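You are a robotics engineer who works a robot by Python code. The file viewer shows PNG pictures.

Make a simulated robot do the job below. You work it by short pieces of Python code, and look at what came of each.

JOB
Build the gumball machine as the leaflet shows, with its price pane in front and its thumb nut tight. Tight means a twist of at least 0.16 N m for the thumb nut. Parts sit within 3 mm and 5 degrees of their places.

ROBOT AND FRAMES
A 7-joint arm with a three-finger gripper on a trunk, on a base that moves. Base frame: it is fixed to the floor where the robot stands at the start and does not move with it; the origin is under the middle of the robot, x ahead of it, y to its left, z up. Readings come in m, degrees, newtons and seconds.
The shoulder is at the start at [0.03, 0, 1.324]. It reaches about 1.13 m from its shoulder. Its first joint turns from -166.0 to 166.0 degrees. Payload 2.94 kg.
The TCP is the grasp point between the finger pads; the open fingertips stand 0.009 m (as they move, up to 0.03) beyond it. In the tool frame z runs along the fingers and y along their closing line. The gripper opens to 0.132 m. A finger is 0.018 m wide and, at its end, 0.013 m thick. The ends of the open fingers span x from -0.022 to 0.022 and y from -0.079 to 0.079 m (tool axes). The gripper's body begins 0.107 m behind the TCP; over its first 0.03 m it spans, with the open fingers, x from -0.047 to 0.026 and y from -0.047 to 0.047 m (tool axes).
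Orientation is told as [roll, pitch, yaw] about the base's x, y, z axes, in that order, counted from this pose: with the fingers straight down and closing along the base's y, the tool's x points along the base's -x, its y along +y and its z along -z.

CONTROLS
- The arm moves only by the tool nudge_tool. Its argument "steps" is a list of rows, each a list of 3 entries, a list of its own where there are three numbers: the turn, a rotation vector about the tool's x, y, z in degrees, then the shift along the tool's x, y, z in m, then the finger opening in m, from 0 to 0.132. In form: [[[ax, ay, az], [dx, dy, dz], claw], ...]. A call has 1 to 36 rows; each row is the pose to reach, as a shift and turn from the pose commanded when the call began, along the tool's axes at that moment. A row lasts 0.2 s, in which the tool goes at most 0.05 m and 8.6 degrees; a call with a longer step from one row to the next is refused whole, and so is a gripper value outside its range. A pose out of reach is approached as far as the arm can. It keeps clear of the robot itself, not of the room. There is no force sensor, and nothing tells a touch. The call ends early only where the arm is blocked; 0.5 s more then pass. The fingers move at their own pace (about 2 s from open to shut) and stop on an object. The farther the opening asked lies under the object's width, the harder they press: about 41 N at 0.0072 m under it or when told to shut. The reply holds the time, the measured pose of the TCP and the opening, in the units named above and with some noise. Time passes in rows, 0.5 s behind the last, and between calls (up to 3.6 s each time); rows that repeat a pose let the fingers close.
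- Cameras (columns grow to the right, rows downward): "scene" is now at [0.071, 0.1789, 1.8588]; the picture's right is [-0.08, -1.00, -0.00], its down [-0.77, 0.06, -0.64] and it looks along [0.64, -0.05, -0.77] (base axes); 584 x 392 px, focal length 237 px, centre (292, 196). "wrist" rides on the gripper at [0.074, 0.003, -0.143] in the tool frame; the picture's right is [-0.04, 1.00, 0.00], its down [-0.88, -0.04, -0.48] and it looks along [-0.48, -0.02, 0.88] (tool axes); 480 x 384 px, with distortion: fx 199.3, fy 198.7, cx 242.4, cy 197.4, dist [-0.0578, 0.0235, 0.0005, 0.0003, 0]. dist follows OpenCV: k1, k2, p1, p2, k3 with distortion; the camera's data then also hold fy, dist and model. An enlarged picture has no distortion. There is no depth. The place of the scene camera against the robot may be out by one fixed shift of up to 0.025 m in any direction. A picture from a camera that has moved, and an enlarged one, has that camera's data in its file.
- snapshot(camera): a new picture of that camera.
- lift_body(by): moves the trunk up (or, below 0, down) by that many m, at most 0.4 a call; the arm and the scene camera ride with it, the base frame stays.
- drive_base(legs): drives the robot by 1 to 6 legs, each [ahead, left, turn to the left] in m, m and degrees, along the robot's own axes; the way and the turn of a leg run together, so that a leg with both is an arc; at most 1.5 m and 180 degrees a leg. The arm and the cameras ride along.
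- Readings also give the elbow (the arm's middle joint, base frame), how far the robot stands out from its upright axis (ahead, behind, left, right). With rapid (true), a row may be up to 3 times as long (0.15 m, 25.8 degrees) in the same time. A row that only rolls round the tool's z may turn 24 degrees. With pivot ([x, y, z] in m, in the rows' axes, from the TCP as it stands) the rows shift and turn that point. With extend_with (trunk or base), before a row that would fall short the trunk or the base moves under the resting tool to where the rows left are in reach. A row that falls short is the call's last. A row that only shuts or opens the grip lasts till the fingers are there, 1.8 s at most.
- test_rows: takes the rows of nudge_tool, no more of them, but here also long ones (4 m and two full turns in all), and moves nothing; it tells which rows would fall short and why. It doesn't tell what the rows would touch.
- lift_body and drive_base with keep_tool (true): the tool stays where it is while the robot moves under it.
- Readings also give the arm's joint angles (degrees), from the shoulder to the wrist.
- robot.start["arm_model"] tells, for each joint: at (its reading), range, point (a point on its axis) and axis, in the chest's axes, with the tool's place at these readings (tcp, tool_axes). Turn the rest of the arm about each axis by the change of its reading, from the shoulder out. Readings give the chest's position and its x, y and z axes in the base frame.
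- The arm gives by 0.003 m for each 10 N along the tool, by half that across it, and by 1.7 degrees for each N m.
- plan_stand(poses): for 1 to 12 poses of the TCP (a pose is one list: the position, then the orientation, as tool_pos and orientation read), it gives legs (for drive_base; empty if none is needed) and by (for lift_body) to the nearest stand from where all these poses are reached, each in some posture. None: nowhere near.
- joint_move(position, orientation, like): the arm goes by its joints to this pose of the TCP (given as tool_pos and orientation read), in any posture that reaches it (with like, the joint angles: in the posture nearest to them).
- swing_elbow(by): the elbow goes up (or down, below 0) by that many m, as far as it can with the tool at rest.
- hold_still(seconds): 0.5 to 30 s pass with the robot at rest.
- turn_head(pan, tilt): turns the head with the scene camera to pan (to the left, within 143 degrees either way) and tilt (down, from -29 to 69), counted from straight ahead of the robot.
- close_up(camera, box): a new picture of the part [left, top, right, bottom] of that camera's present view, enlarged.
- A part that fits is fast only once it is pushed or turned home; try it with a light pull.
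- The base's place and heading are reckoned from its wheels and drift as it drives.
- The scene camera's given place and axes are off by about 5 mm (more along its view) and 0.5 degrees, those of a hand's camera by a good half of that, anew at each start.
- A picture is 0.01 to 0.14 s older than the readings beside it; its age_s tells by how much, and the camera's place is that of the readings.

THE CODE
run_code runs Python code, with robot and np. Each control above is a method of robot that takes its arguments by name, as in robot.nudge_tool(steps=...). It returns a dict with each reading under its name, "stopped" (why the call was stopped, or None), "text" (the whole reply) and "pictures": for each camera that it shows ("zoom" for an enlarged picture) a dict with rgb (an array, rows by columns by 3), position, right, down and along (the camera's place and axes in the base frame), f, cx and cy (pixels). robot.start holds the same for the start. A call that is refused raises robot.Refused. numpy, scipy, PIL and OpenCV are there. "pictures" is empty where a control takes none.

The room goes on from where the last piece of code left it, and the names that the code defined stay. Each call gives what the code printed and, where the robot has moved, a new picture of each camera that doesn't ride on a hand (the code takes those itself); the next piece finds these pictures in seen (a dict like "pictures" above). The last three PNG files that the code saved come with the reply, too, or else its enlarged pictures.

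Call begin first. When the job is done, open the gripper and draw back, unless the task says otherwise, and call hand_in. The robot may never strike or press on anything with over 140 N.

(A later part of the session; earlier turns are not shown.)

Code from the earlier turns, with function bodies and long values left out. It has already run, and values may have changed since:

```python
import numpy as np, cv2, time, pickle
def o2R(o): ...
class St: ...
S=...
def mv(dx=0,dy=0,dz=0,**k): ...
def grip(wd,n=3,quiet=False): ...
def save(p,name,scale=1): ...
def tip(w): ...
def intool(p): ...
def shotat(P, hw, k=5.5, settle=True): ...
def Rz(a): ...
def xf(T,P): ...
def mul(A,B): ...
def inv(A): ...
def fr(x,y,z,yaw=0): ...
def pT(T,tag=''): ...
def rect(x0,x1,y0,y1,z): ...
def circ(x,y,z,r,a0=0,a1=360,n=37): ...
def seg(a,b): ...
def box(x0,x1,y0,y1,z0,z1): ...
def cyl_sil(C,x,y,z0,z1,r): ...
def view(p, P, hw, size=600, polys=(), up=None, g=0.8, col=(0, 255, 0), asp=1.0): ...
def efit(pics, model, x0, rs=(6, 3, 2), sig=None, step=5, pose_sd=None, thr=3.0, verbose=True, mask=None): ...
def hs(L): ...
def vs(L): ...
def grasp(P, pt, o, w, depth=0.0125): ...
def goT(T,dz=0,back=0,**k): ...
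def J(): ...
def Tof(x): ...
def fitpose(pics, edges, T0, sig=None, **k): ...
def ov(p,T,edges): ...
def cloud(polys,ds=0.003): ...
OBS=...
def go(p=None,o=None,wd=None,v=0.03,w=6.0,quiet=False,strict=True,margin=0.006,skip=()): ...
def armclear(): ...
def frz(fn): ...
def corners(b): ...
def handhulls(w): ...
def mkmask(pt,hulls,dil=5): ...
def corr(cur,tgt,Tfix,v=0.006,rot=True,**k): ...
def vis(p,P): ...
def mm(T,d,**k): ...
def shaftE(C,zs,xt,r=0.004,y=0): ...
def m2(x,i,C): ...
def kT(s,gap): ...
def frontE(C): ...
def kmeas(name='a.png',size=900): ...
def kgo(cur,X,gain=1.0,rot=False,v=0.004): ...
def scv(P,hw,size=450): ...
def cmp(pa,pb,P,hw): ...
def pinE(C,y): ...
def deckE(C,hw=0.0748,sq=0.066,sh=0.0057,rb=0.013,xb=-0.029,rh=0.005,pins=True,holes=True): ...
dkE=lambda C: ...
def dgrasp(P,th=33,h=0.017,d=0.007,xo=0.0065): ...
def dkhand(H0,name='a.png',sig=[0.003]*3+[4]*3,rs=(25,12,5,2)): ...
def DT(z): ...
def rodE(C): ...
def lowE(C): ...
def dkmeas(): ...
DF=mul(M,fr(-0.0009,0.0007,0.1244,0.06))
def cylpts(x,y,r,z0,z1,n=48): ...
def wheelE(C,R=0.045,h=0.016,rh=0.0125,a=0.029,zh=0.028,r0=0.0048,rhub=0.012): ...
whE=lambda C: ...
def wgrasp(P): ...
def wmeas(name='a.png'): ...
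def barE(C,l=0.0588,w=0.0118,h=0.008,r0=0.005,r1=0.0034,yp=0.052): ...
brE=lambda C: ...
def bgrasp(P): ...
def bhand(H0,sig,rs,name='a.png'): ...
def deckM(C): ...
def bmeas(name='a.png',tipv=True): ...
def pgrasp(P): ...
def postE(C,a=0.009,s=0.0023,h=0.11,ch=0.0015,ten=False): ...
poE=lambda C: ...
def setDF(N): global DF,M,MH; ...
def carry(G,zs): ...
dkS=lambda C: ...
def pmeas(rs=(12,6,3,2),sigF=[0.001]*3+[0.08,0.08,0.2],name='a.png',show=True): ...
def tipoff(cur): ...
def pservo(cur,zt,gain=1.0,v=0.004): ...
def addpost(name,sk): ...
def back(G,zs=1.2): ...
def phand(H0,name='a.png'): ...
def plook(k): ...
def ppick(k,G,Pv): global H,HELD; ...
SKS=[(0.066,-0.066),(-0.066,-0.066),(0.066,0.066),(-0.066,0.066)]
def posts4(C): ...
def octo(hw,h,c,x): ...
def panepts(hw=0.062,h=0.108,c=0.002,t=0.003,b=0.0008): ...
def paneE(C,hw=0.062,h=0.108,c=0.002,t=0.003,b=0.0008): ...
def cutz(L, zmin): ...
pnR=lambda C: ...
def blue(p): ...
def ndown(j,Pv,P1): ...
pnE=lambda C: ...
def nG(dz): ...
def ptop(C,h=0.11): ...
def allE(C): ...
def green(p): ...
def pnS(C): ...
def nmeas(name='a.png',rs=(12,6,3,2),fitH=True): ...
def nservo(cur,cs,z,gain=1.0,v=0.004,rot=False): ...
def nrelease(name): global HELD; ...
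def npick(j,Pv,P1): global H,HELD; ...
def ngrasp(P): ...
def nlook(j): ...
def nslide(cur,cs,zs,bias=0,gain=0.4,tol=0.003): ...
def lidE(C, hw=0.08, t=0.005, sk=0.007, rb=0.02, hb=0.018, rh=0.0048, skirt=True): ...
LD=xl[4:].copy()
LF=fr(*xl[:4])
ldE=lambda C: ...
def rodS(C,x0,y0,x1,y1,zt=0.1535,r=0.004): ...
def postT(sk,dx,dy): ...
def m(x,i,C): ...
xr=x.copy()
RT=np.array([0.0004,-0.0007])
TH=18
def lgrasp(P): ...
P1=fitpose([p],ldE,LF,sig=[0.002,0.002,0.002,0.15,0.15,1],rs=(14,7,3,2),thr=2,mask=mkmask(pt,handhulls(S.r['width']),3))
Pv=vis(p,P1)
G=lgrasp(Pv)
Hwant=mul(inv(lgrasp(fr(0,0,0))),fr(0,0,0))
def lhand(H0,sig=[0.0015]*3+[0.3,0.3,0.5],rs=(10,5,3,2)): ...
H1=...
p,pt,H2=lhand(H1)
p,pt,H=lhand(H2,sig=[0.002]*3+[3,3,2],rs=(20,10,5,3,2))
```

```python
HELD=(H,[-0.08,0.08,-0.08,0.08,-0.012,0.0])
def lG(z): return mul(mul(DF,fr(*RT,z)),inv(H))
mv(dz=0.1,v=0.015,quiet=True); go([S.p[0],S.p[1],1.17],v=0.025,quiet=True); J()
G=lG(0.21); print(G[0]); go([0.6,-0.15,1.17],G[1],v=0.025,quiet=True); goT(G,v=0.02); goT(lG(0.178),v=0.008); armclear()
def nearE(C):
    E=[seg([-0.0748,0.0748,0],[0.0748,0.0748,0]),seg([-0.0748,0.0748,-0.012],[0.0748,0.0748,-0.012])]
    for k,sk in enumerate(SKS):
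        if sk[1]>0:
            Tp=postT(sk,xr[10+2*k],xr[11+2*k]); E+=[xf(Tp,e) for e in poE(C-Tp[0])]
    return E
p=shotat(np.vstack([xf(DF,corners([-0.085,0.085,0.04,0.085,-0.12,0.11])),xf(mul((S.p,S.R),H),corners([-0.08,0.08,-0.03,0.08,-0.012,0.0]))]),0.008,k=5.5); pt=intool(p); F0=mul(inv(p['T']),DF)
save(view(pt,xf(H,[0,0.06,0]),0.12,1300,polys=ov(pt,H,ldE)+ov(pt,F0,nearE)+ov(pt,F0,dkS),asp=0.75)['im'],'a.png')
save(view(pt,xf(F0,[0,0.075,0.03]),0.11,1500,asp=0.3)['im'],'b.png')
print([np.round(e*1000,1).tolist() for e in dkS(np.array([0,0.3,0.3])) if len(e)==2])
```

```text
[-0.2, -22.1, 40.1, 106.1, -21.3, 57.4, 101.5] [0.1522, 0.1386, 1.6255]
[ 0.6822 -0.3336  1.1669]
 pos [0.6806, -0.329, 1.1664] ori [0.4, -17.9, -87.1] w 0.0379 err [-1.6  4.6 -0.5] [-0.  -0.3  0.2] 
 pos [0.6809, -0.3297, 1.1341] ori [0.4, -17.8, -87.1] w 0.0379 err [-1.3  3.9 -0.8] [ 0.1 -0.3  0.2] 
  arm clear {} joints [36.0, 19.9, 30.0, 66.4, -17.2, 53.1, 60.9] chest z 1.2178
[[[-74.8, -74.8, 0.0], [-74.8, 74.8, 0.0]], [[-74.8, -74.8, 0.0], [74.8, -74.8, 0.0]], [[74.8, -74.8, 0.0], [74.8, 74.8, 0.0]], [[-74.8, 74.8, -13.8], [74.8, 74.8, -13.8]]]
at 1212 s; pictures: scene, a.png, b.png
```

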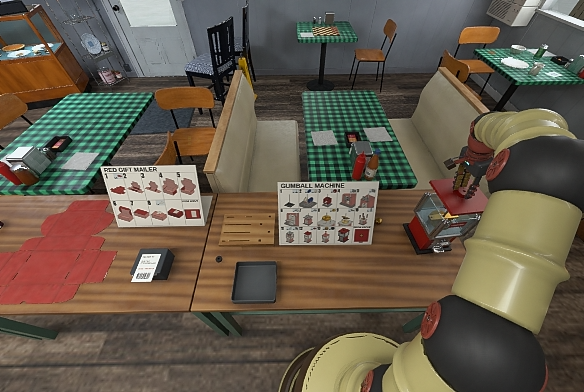

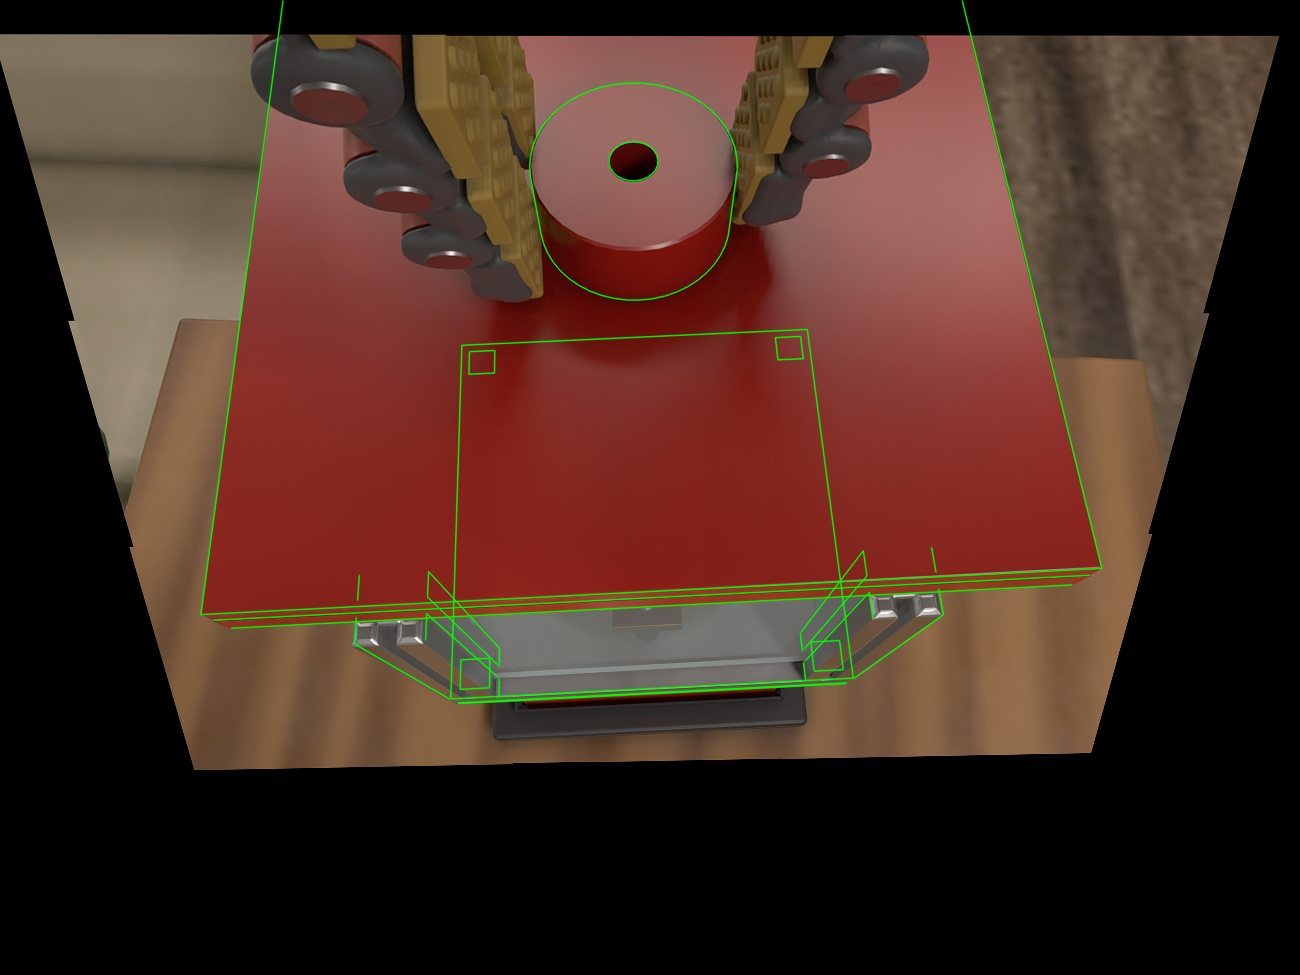

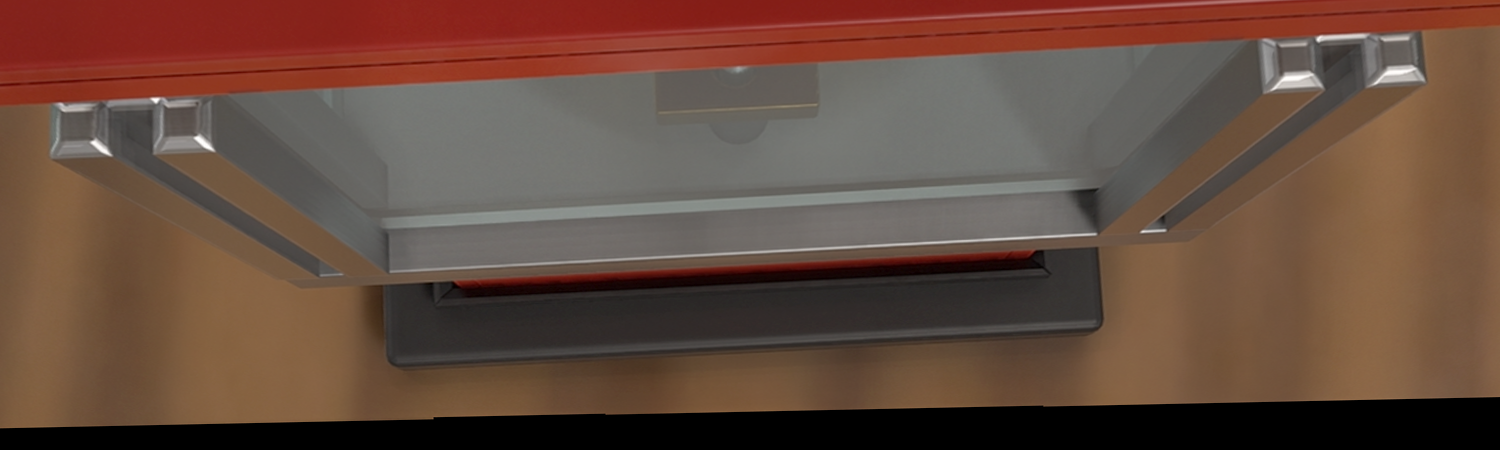

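```python
def nearE(C):
    E=[seg([-0.056,0.0748,0],[0.056,0.0748,0]),seg([-0.056,0.0748,-0.0138],[0.056,0.0748,-0.0138])]
    for k,sk in enumerate(SKS):
        if sk[1]>0:
            Tp=postT(sk,xr[10+2*k],xr[11+2*k]); L=[]
            for u in(-0.009,-0.0022,0.0022,0.009): L.append(seg([u,0.009,0.002],[u,0.009,0.1085]))
            for s in(-1,1):
                L.append(seg([s*0.0022,0.009,0.1085],[s*0.009,0.009,0.1085]))
            L.append(seg([np.sign(sk[0])*0.009,0.009,0.1085],[np.sign(sk[0])*0.009,0.0025,0.1085]))
            E+=[xf(Tp,e) for e in L]
    return E
def lmeas(name='a.png',rs=(8,4,2,2)):
    p=shotat(np.vstack([xf(DF,corners([-0.085,0.085,0.04,0.085,-0.12,0.11])),xf(mul((S.p,S.R),H),corners([-0.08,0.08,-0.08,0.08,-0.012,0.0]))]),0.006,k=5.75); pt=intool(p); F0=mul(inv(p['T']),DF)
    H1=fitpose([pt],ldE,H,sig=[0.0007]*3+[0.5]*3,rs=(8,4,2),thr=2,mask=mkmask(pt,handhulls(S.r['width']),3))
    F=fitpose([pt],nearE,F0,sig=[0.001]*3+[0.1,0.1,0.3],rs=rs,thr=2,step=3,mask=mkmask(pt,[xf(H1,corners(HELD[1]))],3))
    cur=mul(inv(F),H1); pT(cur,'lid on deck'); o=(xf(cur,[0,0,-0.005])-[*RT,0.1545])*1000; print('   hole mouth vs rod tip mm',np.round(o,2),' err',np.round((np.array(S.r['tool_pos'])-S.p)*1000,1))
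    save(vs([view(pt,xf(F,[0,0.075,0.04]),0.1,1300,asp=0.28,polys=ov(pt,F,nearE))['im'],view(pt,xf(H1,[0,0.02,0]),0.11,1300,asp=0.55,polys=ov(pt,H1,ldE))['im']]),name)
    return p,pt,F,H1,cur,o
p,pt,F,H1,cur,o=lmeas()
corr(cur,fr(*RT,0.1545+0.005+0.005),DF,v=0.004); p,pt,F,H1,cur,o=lmeas()
```

```text
fit: inliers ['931/1492'] med [0.43]
  delta mm [ 0.08  0.07 -0.1 ] deg [ 0.05 -0.04  0.09] sd [0.05 0.02 0.04 0.04 0.09 0.02]
  fit: inliers ['708/848'] med [0.3]
  delta mm [1.2  0.41 0.48] deg [ 0.01 -0.08  0.04] sd [0.07 0.03 0.21 0.02 0.06 0.03]
lid on deck [ -1.12   2.36 177.22] [-0.02 -0.25  0.2 ]
   hole mouth vs rod tip mm [-1.5   3.05 17.72]  err [-1.   3.9 -0.6]
 pos [0.6821, -0.3341, 1.1237] ori [0.2, -17.7, -87.7] w 0.0379 err [-2.   2.5  1.5] [ 0.2 -0.4 -0.3] 
  fit: inliers ['921/1492'] med [0.47]
  delta mm [ 0.1   0.08 -0.09] deg [ 0.03 -0.01  0.09] sd [0.06 0.02 0.04 0.04 0.09 0.03]
  fit: inliers ['745/886'] med [0.33]
  delta mm [ 0.61 -0.29 -0.16] deg [-0.1  -0.12  0.04] sd [0.06 0.03 0.19 0.02 0.05 0.03]
lid on deck [  1.41  -0.82 166.37] [ 0.24  0.   -0.4 ]
   hole mouth vs rod tip mm [ 1.01 -0.1   6.87]  err [-1.7  2.8  1. ]
at 1214 s; pictures: scene, a.png
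```

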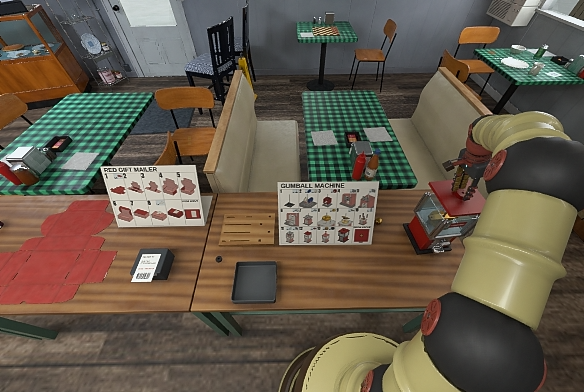

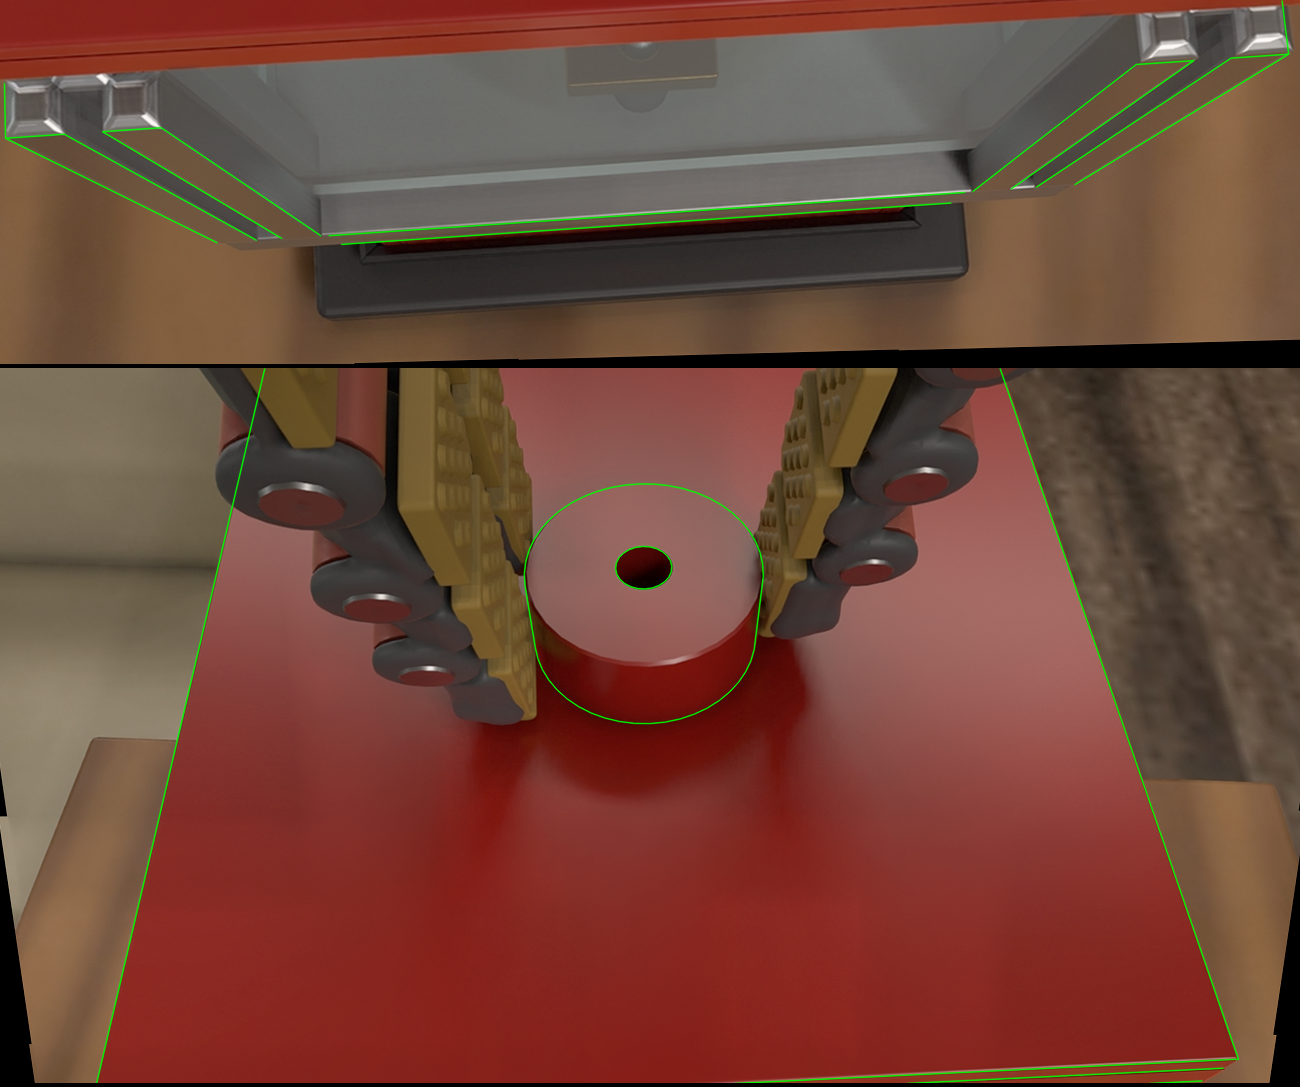

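```python
def lservo(cur,o,z,gain=0.8,v=0.002,dyaw=0):
    piv=xf(mul((S.p,S.R),H),[0,0,0]); Rw=Rz(dyaw)
    go(piv+Rw@(S.p-piv)+DF[1]@np.array([-o[0]*gain,-o[1]*gain,z-o[2]])/1000,Rw@S.R,v=v,margin=-1,quiet=True)
lservo(cur,o,3,dyaw=0.25); p,pt,F,H1,cur,o=lmeas()
if np.abs(o[:2]).max()>0.6:
    lservo(cur,o,2.2,gain=0.7); p,pt,F,H1,cur,o=lmeas()
if np.abs(o[:2]).max()<0.75:
    lservo(cur,o,-3,gain=0.5); p,pt,F,H1,cur,o=lmeas()
```

```text
fit: inliers ['914/1492'] med [0.44]
  delta mm [ 0.06  0.07 -0.1 ] deg [ 0.05 -0.07  0.09] sd [0.06 0.02 0.04 0.04 0.09 0.02]
  fit: inliers ['767/902'] med [0.31]
  delta mm [ 0.56 -0.08 -0.96] deg [-0.02 -0.06  0.05] sd [0.06 0.03 0.18 0.02 0.05 0.03]
lid on deck [  0.16  -1.18 163.21] [ 0.15  0.08 -0.11]
   hole mouth vs rod tip mm [-0.24 -0.47  3.71]  err [-1.1  2.8  0.4]
  fit: inliers ['923/1492'] med [0.48]
  delta mm [ 0.07  0.08 -0.1 ] deg [ 0.02 -0.05  0.1 ] sd [0.06 0.02 0.04 0.04 0.09 0.03]
  fit: inliers ['781/942'] med [0.32]
  delta mm [ 0.48  0.71 -0.39] deg [-0.03 -0.07  0.03] sd [0.06 0.03 0.2  0.02 0.05 0.03]
lid on deck [  0.94  -0.99 154.65] [ 0.13  0.13 -0.12]
   hole mouth vs rod tip mm [ 0.53 -0.28 -4.85]  err [-0.3  3.1 -0.7]
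at 1218 s; pictures: scene, a.png
```

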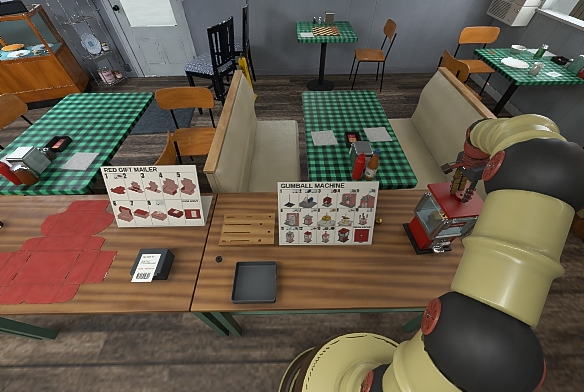

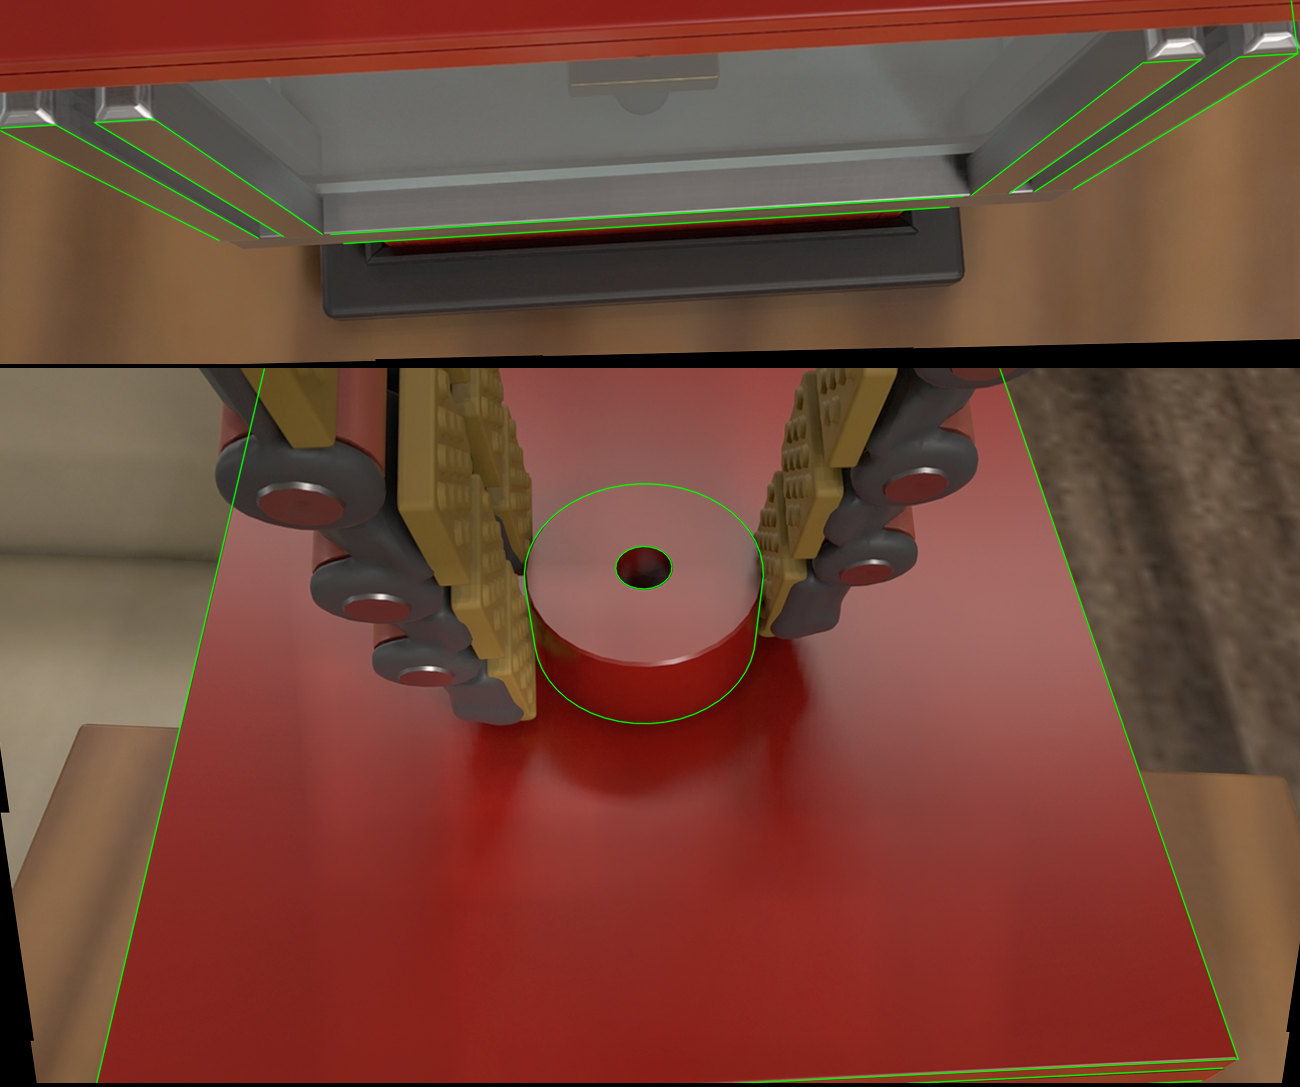

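```python
for z in (-16,-28,-34.5):
    o2=o.copy(); o2[1]-=0.3
    lservo(cur,o2,z,gain=0.6,v=0.003); p,pt,F,H1,cur,o=lmeas()
    if abs(o[2]-z)>2.2: print('halt'); break
```

```text
fit: inliers ['912/1492'] med [0.48]
  delta mm [ 0.06  0.08 -0.12] deg [ 0.04 -0.06  0.09] sd [0.06 0.02 0.04 0.04 0.09 0.02]
  fit: inliers ['816/1002'] med [0.26]
  delta mm [1.29 0.39 0.01] deg [-0.03 -0.12 -0.03] sd [0.06 0.04 0.28 0.03 0.05 0.03]
lid on deck [  0.85   0.13 143.6 ] [ 0.11  0.11 -0.07]
   hole mouth vs rod tip mm [  0.44   0.84 -15.9 ]  err [0.7 3.5 0.1]
  fit: inliers ['909/1493'] med [0.47]
  delta mm [-0.    0.07 -0.09] deg [ 0.02 -0.12  0.08] sd [0.06 0.02 0.04 0.04 0.1  0.03]
  fit: inliers ['743/1073'] med [0.25]
  delta mm [ 1.84 -0.65  0.51] deg [ 0.05  0.03 -0.05] sd [0.06 0.04 0.3  0.04 0.05 0.03]
lid on deck [ -0.45  -0.61 131.9 ] [ 0.01 -0.06 -0.06]
   hole mouth vs rod tip mm [ -0.84   0.09 -27.6 ]  err [0.3 3.2 1.4]
  fit: inliers ['915/1492'] med [0.46]
  delta mm [ 0.01  0.07 -0.12] deg [ 0.04 -0.1   0.08] sd [0.06 0.02 0.04 0.04 0.1  0.03]
  fit: inliers ['835/1116'] med [0.24]
  delta mm [ 0.35 -0.4  -0.32] deg [-0.02 -0.06 -0.01] sd [0.05 0.03 0.24 0.03 0.05 0.03]
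lid on deck [  0.21  -0.5  124.49] [ 0.12  0.08 -0.11]
   hole mouth vs rod tip mm [ -0.2    0.21 -35.01]  err [-0.5  2.8 -0.3]
at 1224 s; pictures: scene, a.png
```

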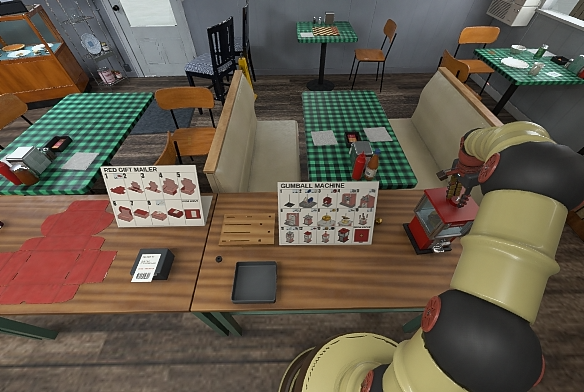

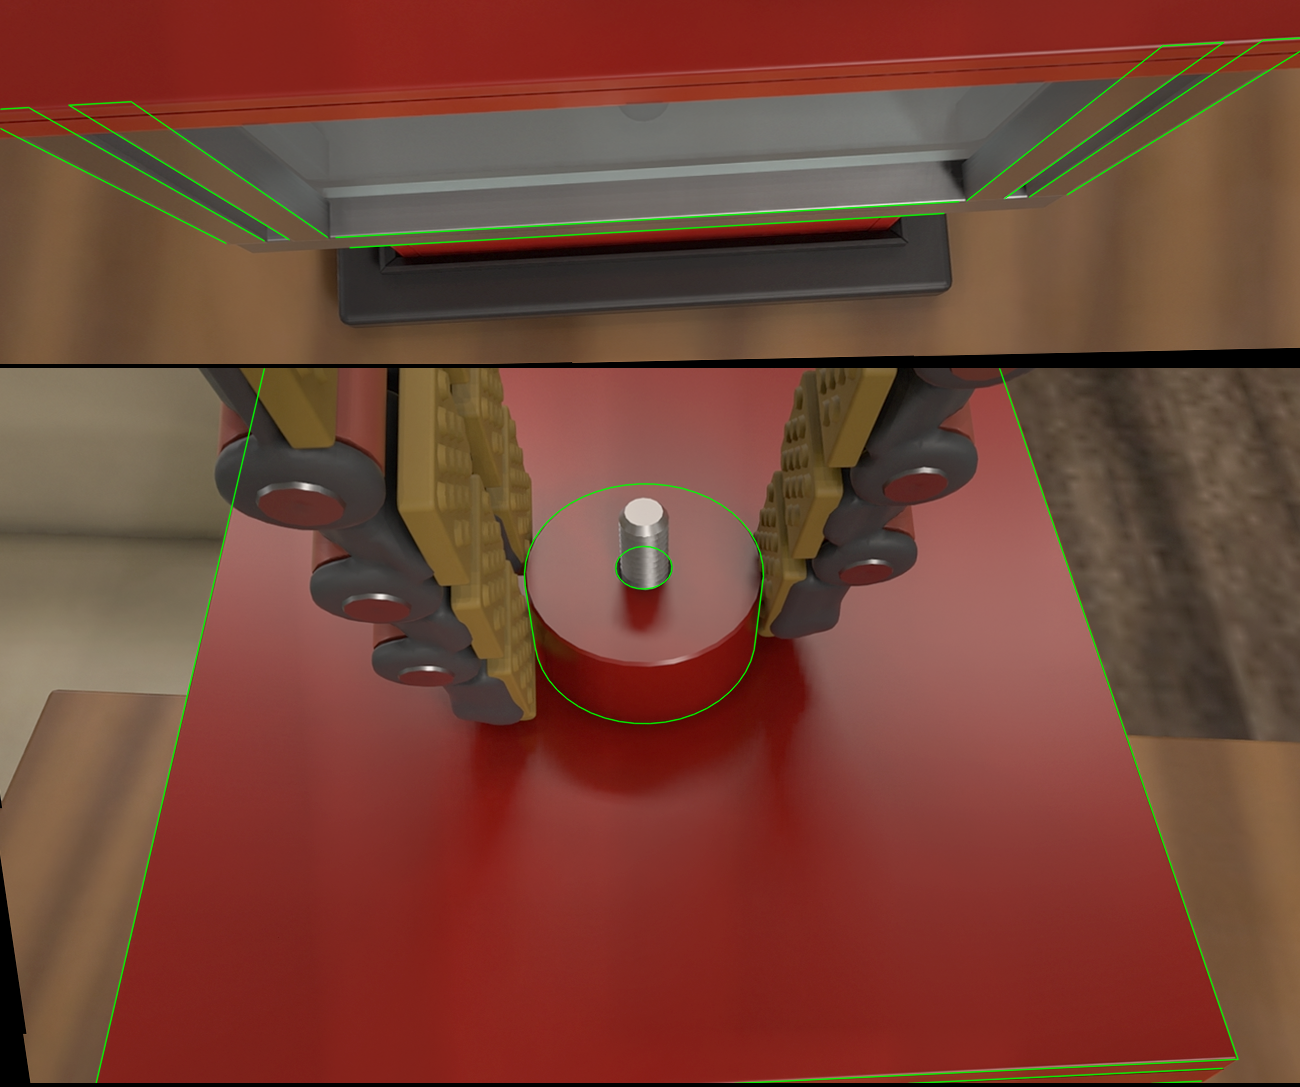

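```python
for z in (-41,-44.5):
    o2=o.copy(); o2[1]-=0.4
    lservo(cur,o2,z,gain=0.5,v=0.002); p,pt,F,H1,cur,o=lmeas()
    if abs(o[2]-z)>1.6: print('halt'); break
```

```text
fit: inliers ['884/1492'] med [0.44]
  delta mm [-0.02  0.07 -0.08] deg [ 0.04 -0.1   0.07] sd [0.06 0.02 0.04 0.04 0.11 0.03]
  fit: inliers ['812/1154'] med [0.26]
  delta mm [0.57 0.   0.24] deg [-0.   -0.11 -0.02] sd [0.05 0.03 0.24 0.04 0.06 0.03]
lid on deck [  0.78  -0.36 119.08] [ 0.13  0.11 -0.13]
   hole mouth vs rod tip mm [  0.37   0.35 -40.42]  err [-0.1  2.9  0.2]
  fit: inliers ['894/1492'] med [0.44]
  delta mm [ 0.01  0.07 -0.08] deg [ 0.02 -0.05  0.06] sd [0.06 0.02 0.04 0.04 0.1  0.03]
  fit: inliers ['804/1184'] med [0.22]
  delta mm [ 0.2   0.31 -0.7 ] deg [ 0.13 -0.2   0.03] sd [0.05 0.03 0.23 0.04 0.06 0.03]
lid on deck [  1.17  -0.54 115.65] [-0.03  0.29 -0.16]
   hole mouth vs rod tip mm [  0.74   0.16 -43.85]  err [0.  2.9 0.9]
at 1227 s; pictures: scene, a.png
```

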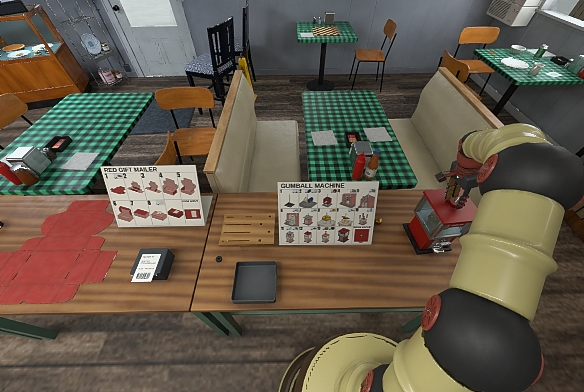

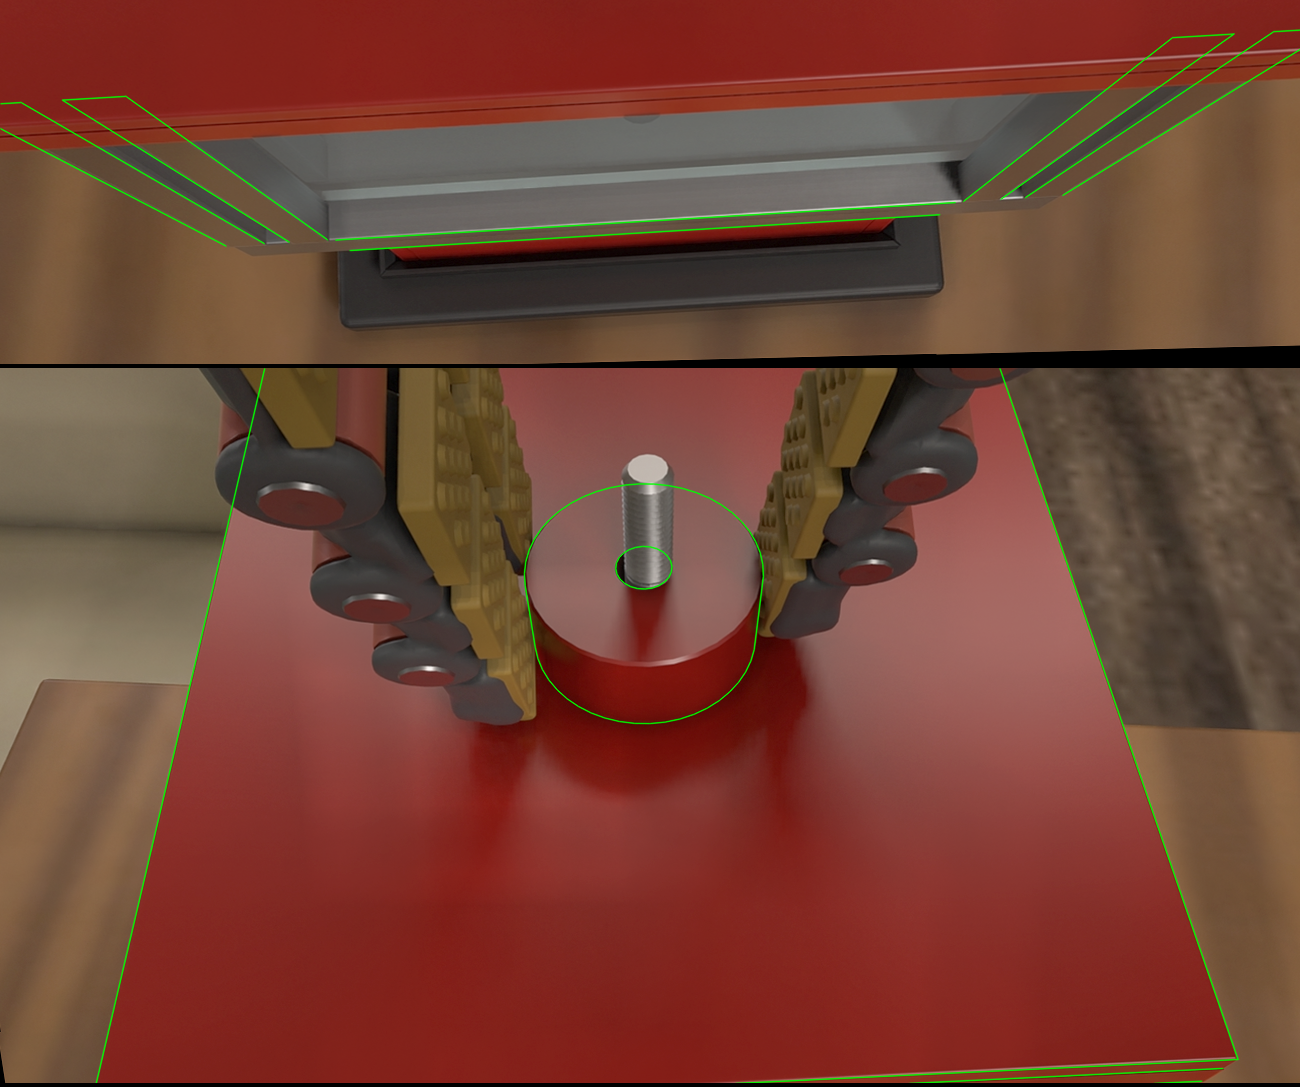

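```python
mm(DF,[-0.6,0.1,-2.2],v=0.002); p,pt,F,H1,cur,o=lmeas()
mm(DF,[0,0,1.0],v=0.002)
grip(0.06,5); HELD=None
p,pt,F,H1,cur,o=(None,)*6
OBS['m_lid']=(xf(DF,np.vstack([cloud([rect(-0.08,0.08,-0.08,0.08,0.115),rect(-0.05,0.05,-0.05,0.05,0.115)]),cloud([circ(0,0,0.1325,0.02),circ(0,0,0.124,0.02)])])),0.0)
mv(dz=0.05,v=0.01,margin=0.001); grip(0.12,4); mv(dz=0.03)
p=shotat(xf(DF,corners([-0.085,0.085,-0.085,0.085,0.0,0.15])),0.008,k=5); pD=p
LT=mul(DF,fr(0.0004,-0.0004,0.115))
save(view(p,xf(DF,[0,0.01,0.115]),0.12,900,polys=ov(p,LT,ldE))['im'],'a.png')
t=scv(xf(DF,[0,0,0.03]),0.19,900); save(t['im'] if isinstance(t,dict) else t,'b.png')
```

```text
pos [0.6827, -0.332, 1.0717] ori [0.1, -17.9, -87.4] w 0.0379 err [0.1 4.  2.5] [-0.  -0.3 -0.2] 
  fit: inliers ['916/1492'] med [0.42]
  delta mm [-0.05  0.07 -0.1 ] deg [ 0.03 -0.16  0.08] sd [0.06 0.02 0.04 0.04 0.1  0.03]
  fit: inliers ['762/1189'] med [0.26]
  delta mm [0.26 0.46 0.02] deg [ 0.04 -0.07 -0.02] sd [0.05 0.04 0.24 0.04 0.06 0.03]
lid on deck [  0.54  -0.1  114.77] [ 0.   -0.07 -0.09]
   hole mouth vs rod tip mm [  0.14   0.6  -44.73]  err [-0.1  4.   2.5]
 pos [0.6825, -0.332, 1.0717] ori [0.1, -17.9, -87.4] w 0.0379 err [-0.1  4.   1.5] [-0.  -0.3 -0.2] 
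 pos [0.6827, -0.3327, 1.0723] ori [0.0, -17.8, -87.4] w 0.0597 err [0.1 3.3 2.1] [ 0.  -0.2 -0.3] 
 pos [0.6827, -0.3329, 1.1214] ori [0.1, -17.8, -87.4] w 0.0597 err [0.1 3.1 1.2] [ 0.1 -0.3 -0.2] 
 pos [0.6824, -0.3328, 1.1212] ori [-0.3, -17.9, -87.2] w 0.1196 err [-0.2  3.2  1. ] [-0.1  0.1 -0.2] 
 pos [0.6831, -0.3327, 1.1535] ori [-0.1, -17.9, -87.2] w 0.1196 err [0.5 3.3 3.3] [-0.1 -0.1 -0.1]
at 1236 s; pictures: scene, a.png, b.png
```

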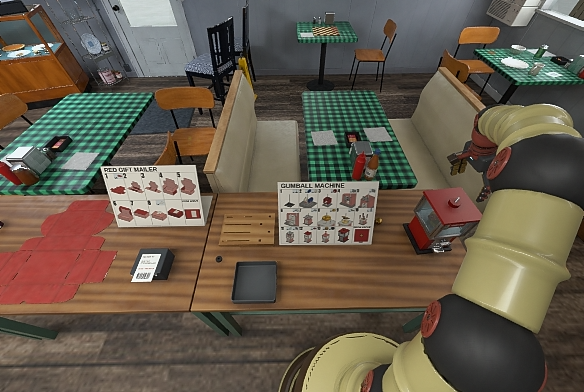

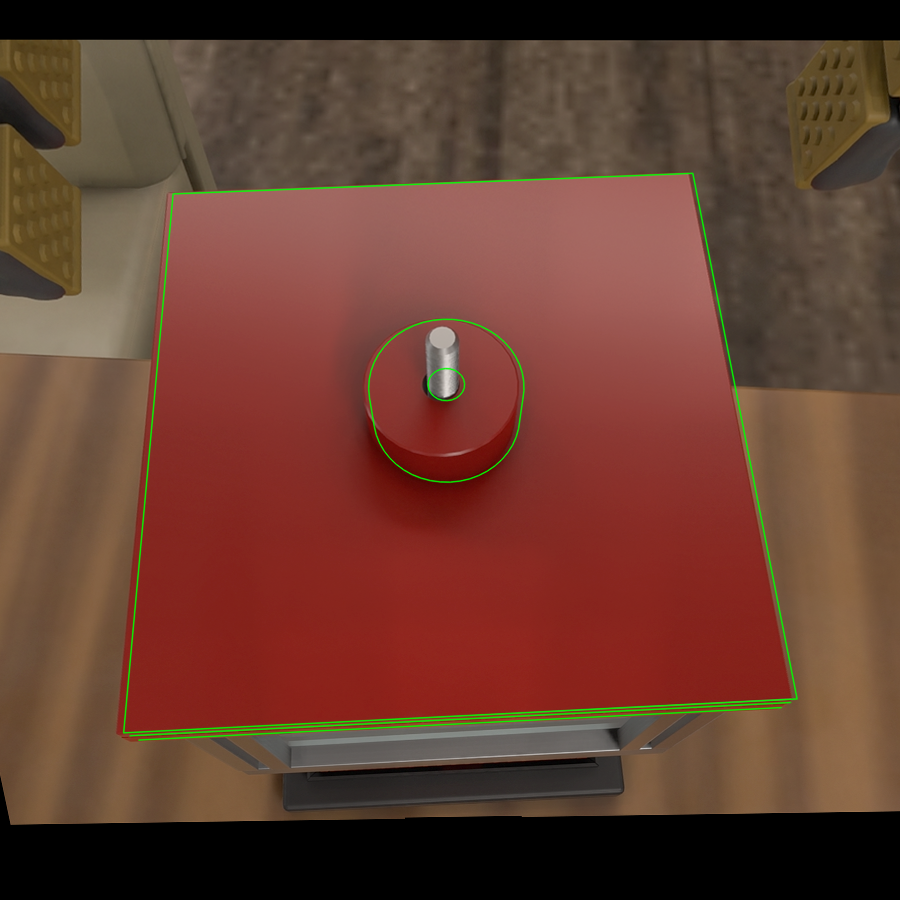

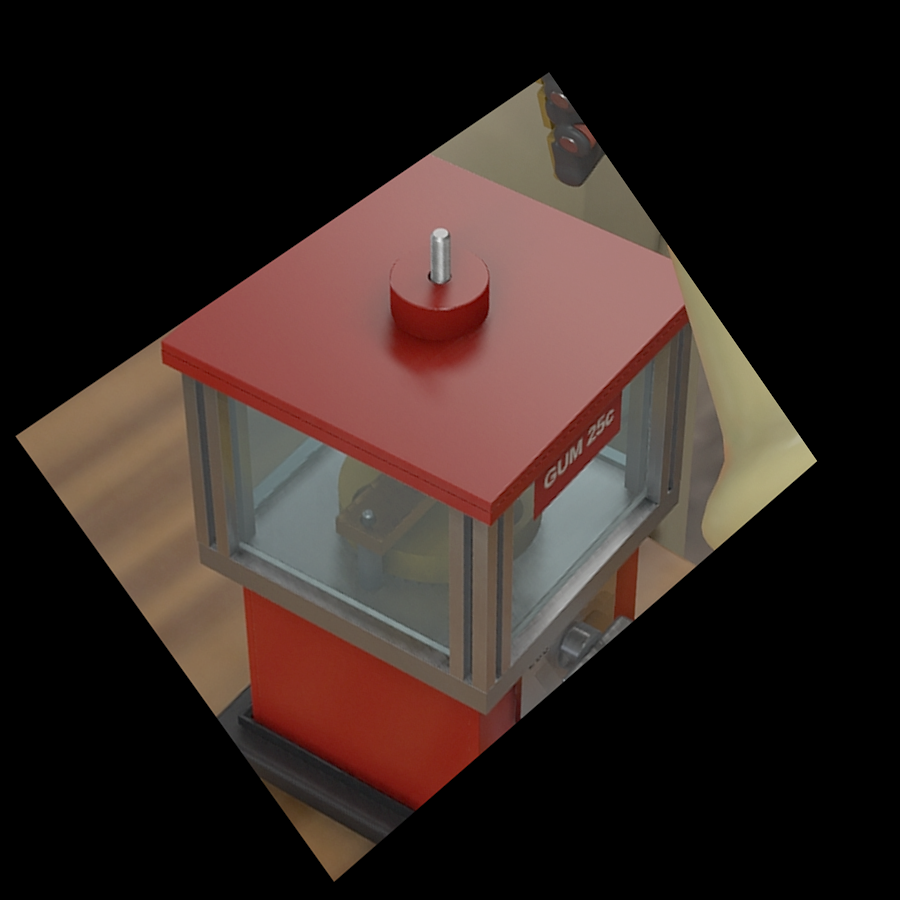

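```python
go(xf(DF,[-0.03,0.0,0.21]),DF[1]@o2R([0,-22,-5])); J()
p=shotat(xf(DF,corners([-0.085,0.085,-0.085,0.085,0.1,0.15])),0.008,k=5.5); pE=p
go(xf(DF,[-0.02,0.07,0.19]),DF[1]@o2R([0,-45,-70])); J()
p=shotat(xf(DF,corners([-0.085,0.085,-0.085,0.085,0.1,0.15])),0.008,k=5.5); pF=p
def rodtipE(C,x0,y0,zt,zlo,r=0.0039,ch=0.0012,rt=0.0029):
    E=cyl_sil(C,x0,y0,zlo,zt-ch-0.0003,r)
    E.append(circ(x0,y0,zt,rt,n=17)); return E
def lidtop(C):
    E=lidE(C,*LD); return [E[0]]+E[2:]
def m(x,i,C):
    T=mul(LT,Tof(x)); Cl=frz(lambda: xf(inv(T),C)); return [xf(T,e) for e in lidtop(Cl)+rodtipE(Cl,x[6],x[7],x[8],0.02,x[9],rt=x[10])]
x=efit([pD,pE,pF],m,np.r_[np.zeros(6),0,0,0.0395,0.0039,0.0029],sig=[0.002]*3+[0.3,0.3,0.5,0.001,0.001,0.001,0.0003,0.0004],rs=(12,6,3,2),pose_sd=0.0006,step=3,thr=2)
print(np.round(x[:6]*[1000,1000,1000,1,1,1],2),np.round(x[6:]*1000,2),np.round(efit.sd[6:]*1000,2))
LT=mul(LT,Tof(x)); pT(LT,'LT'); RD=x[6:].copy()
save(hs([view(c,xf(LT,[0,0,0.025]),0.03,600,up=[0,0,1],polys=m(np.r_[np.zeros(6),RD],0,c['position']))['im'] for c in efit.cams]),'a.png')
```

```text
pos [0.6523, -0.3392, 1.1321] ori [0.1, -22.1, -2.4] w 0.1196 err [-0.1  3.1  1.8] [ 0.1 -0.1 -0.1] 
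[48.9, 14.5, 33.4, 72.0, 22.0, 46.4, -59.3] [0.2945, -0.048, 1.5564]
 pos [0.6569, -0.2687, 1.1117] ori [0.5, -45.1, -67.7] w 0.1196 err [-2.2  3.2  1.4] [ 0.  -0.4 -0. ] 
[27.6, -16.4, 75.0, 67.7, -61.8, 31.2, 89.0] [0.2615, 0.0696, 1.513]
  fit: inliers ['1426/1666', '1629/1809', '1378/1634'] med [0.31, 0.37, 0.25]
  cam shifts mm [[-0.71, 0.21, -0.38], [0.16, -0.05, 0.15], [0.53, -0.2, 0.19]]
[ 0.44  0.59  0.5   0.01 -0.04  0.02] [-0.53 -0.11 39.64  3.96  3.02] [0.07 0.08 0.13 0.05 0.09]
LT [ 683.19 -340.67 1035.83] [ 0.01 -0.04  2.71]
at 1244 s; pictures: scene, a.png
```

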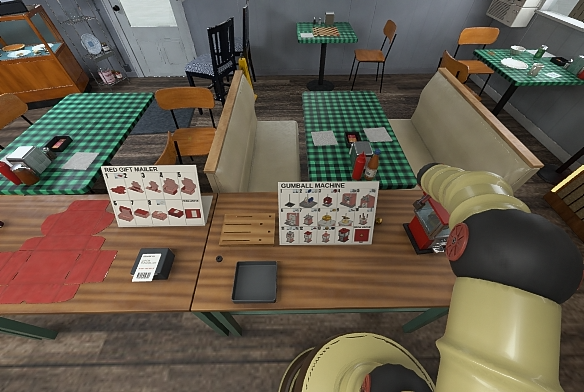

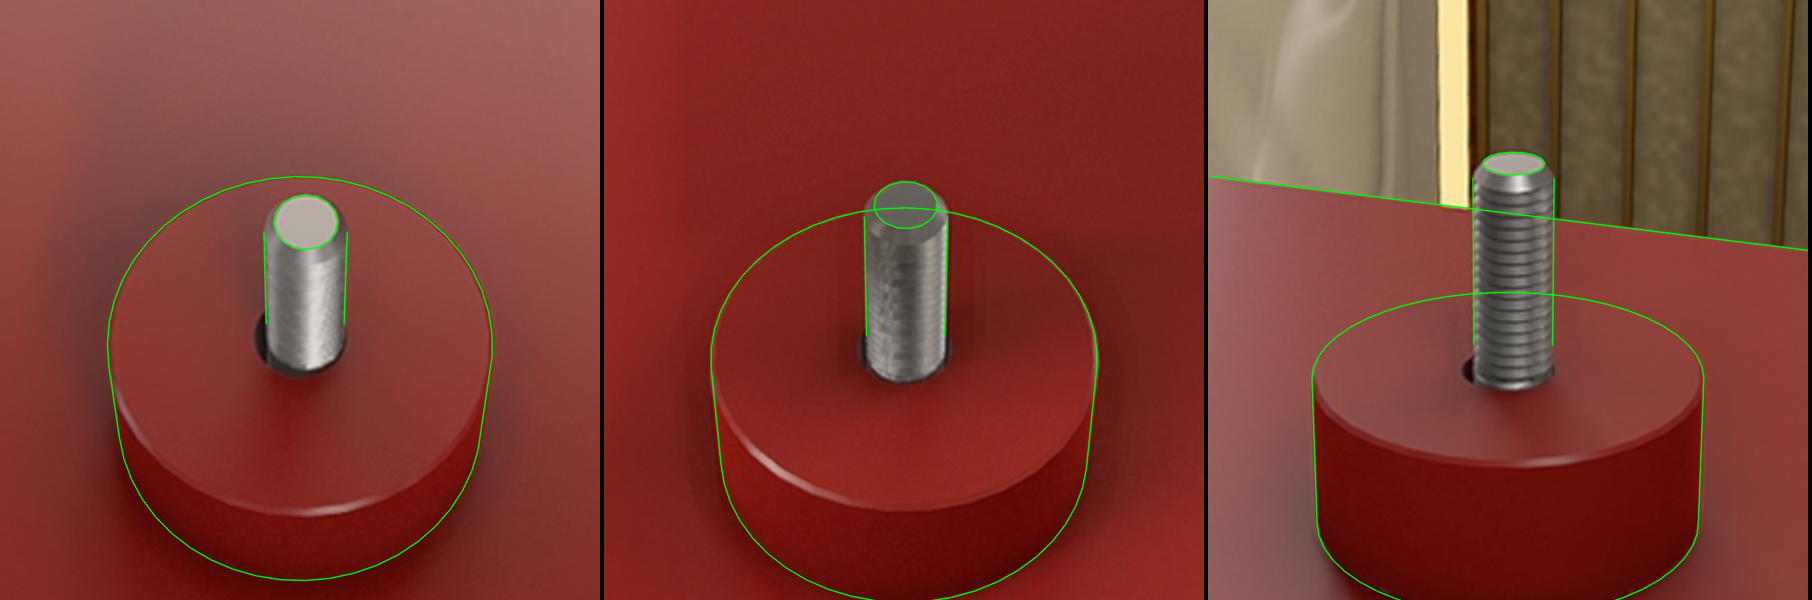

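```python
go([0.64,-0.24,1.17],[0,-20,-60],quiet=True); J(); go([0.6,0.1,1.15],[0,-15,-30],quiet=True,v=0.04); go([0.62,0.55,1.0],[0,-10,0],quiet=True,v=0.04); J()
RK=fr(0.72,0.5398,0,-3.1)
OBS['rack']=(xf(RK,cloud(box(-0.022,0.155,-0.19,0.082,0.782,0.80))),0.001)
Wc=np.array([0.645,0.609,0.786])
go([0.65,0.609,0.87],[0,-10,0]); armclear()
p=shotat(Wc[None],0.07,k=5.75); QW=[p]
go([0.63,0.59,0.86],[0,-40,35]); armclear()
p=shotat(Wc[None],0.07,k=5.75); QW.append(p)
save(hs([view(q,Wc,0.06,800,up=[0,0,1],g=0.55)['im'] for q in QW]),'a.png')
```

```text
[33.2, -5.8, 47.7, 75.5, -12.7, 44.8, 35.1] [0.2625, 0.0528, 1.5804]
[-42.5, 12.2, 48.7, 69.8, -10.7, 42.1, 50.9] [0.32, 0.3145, 1.5072]
 pos [0.6492, 0.6127, 0.8691] ori [-0.1, -10.2, -0.3] w 0.1196 err [-0.8  3.7 -0.9] [-0.1 -0.2 -0.3] 
  arm clear {} joints [-44.4, 31.5, 46.8, 57.0, -12.1, 37.9, 54.4] chest z 1.2058
 pos [0.6312, 0.5934, 0.8585] ori [-0.3, -39.9, 35.1] w 0.1196 err [ 1.2  3.4 -1.5] [-0.2 -0.1 -0.1] 
  arm clear {} joints [-44.0, -0.8, 96.1, 46.5, -102.5, 6.4, 109.9] chest z 1.203
at 1258 s; pictures: scene, a.png
```

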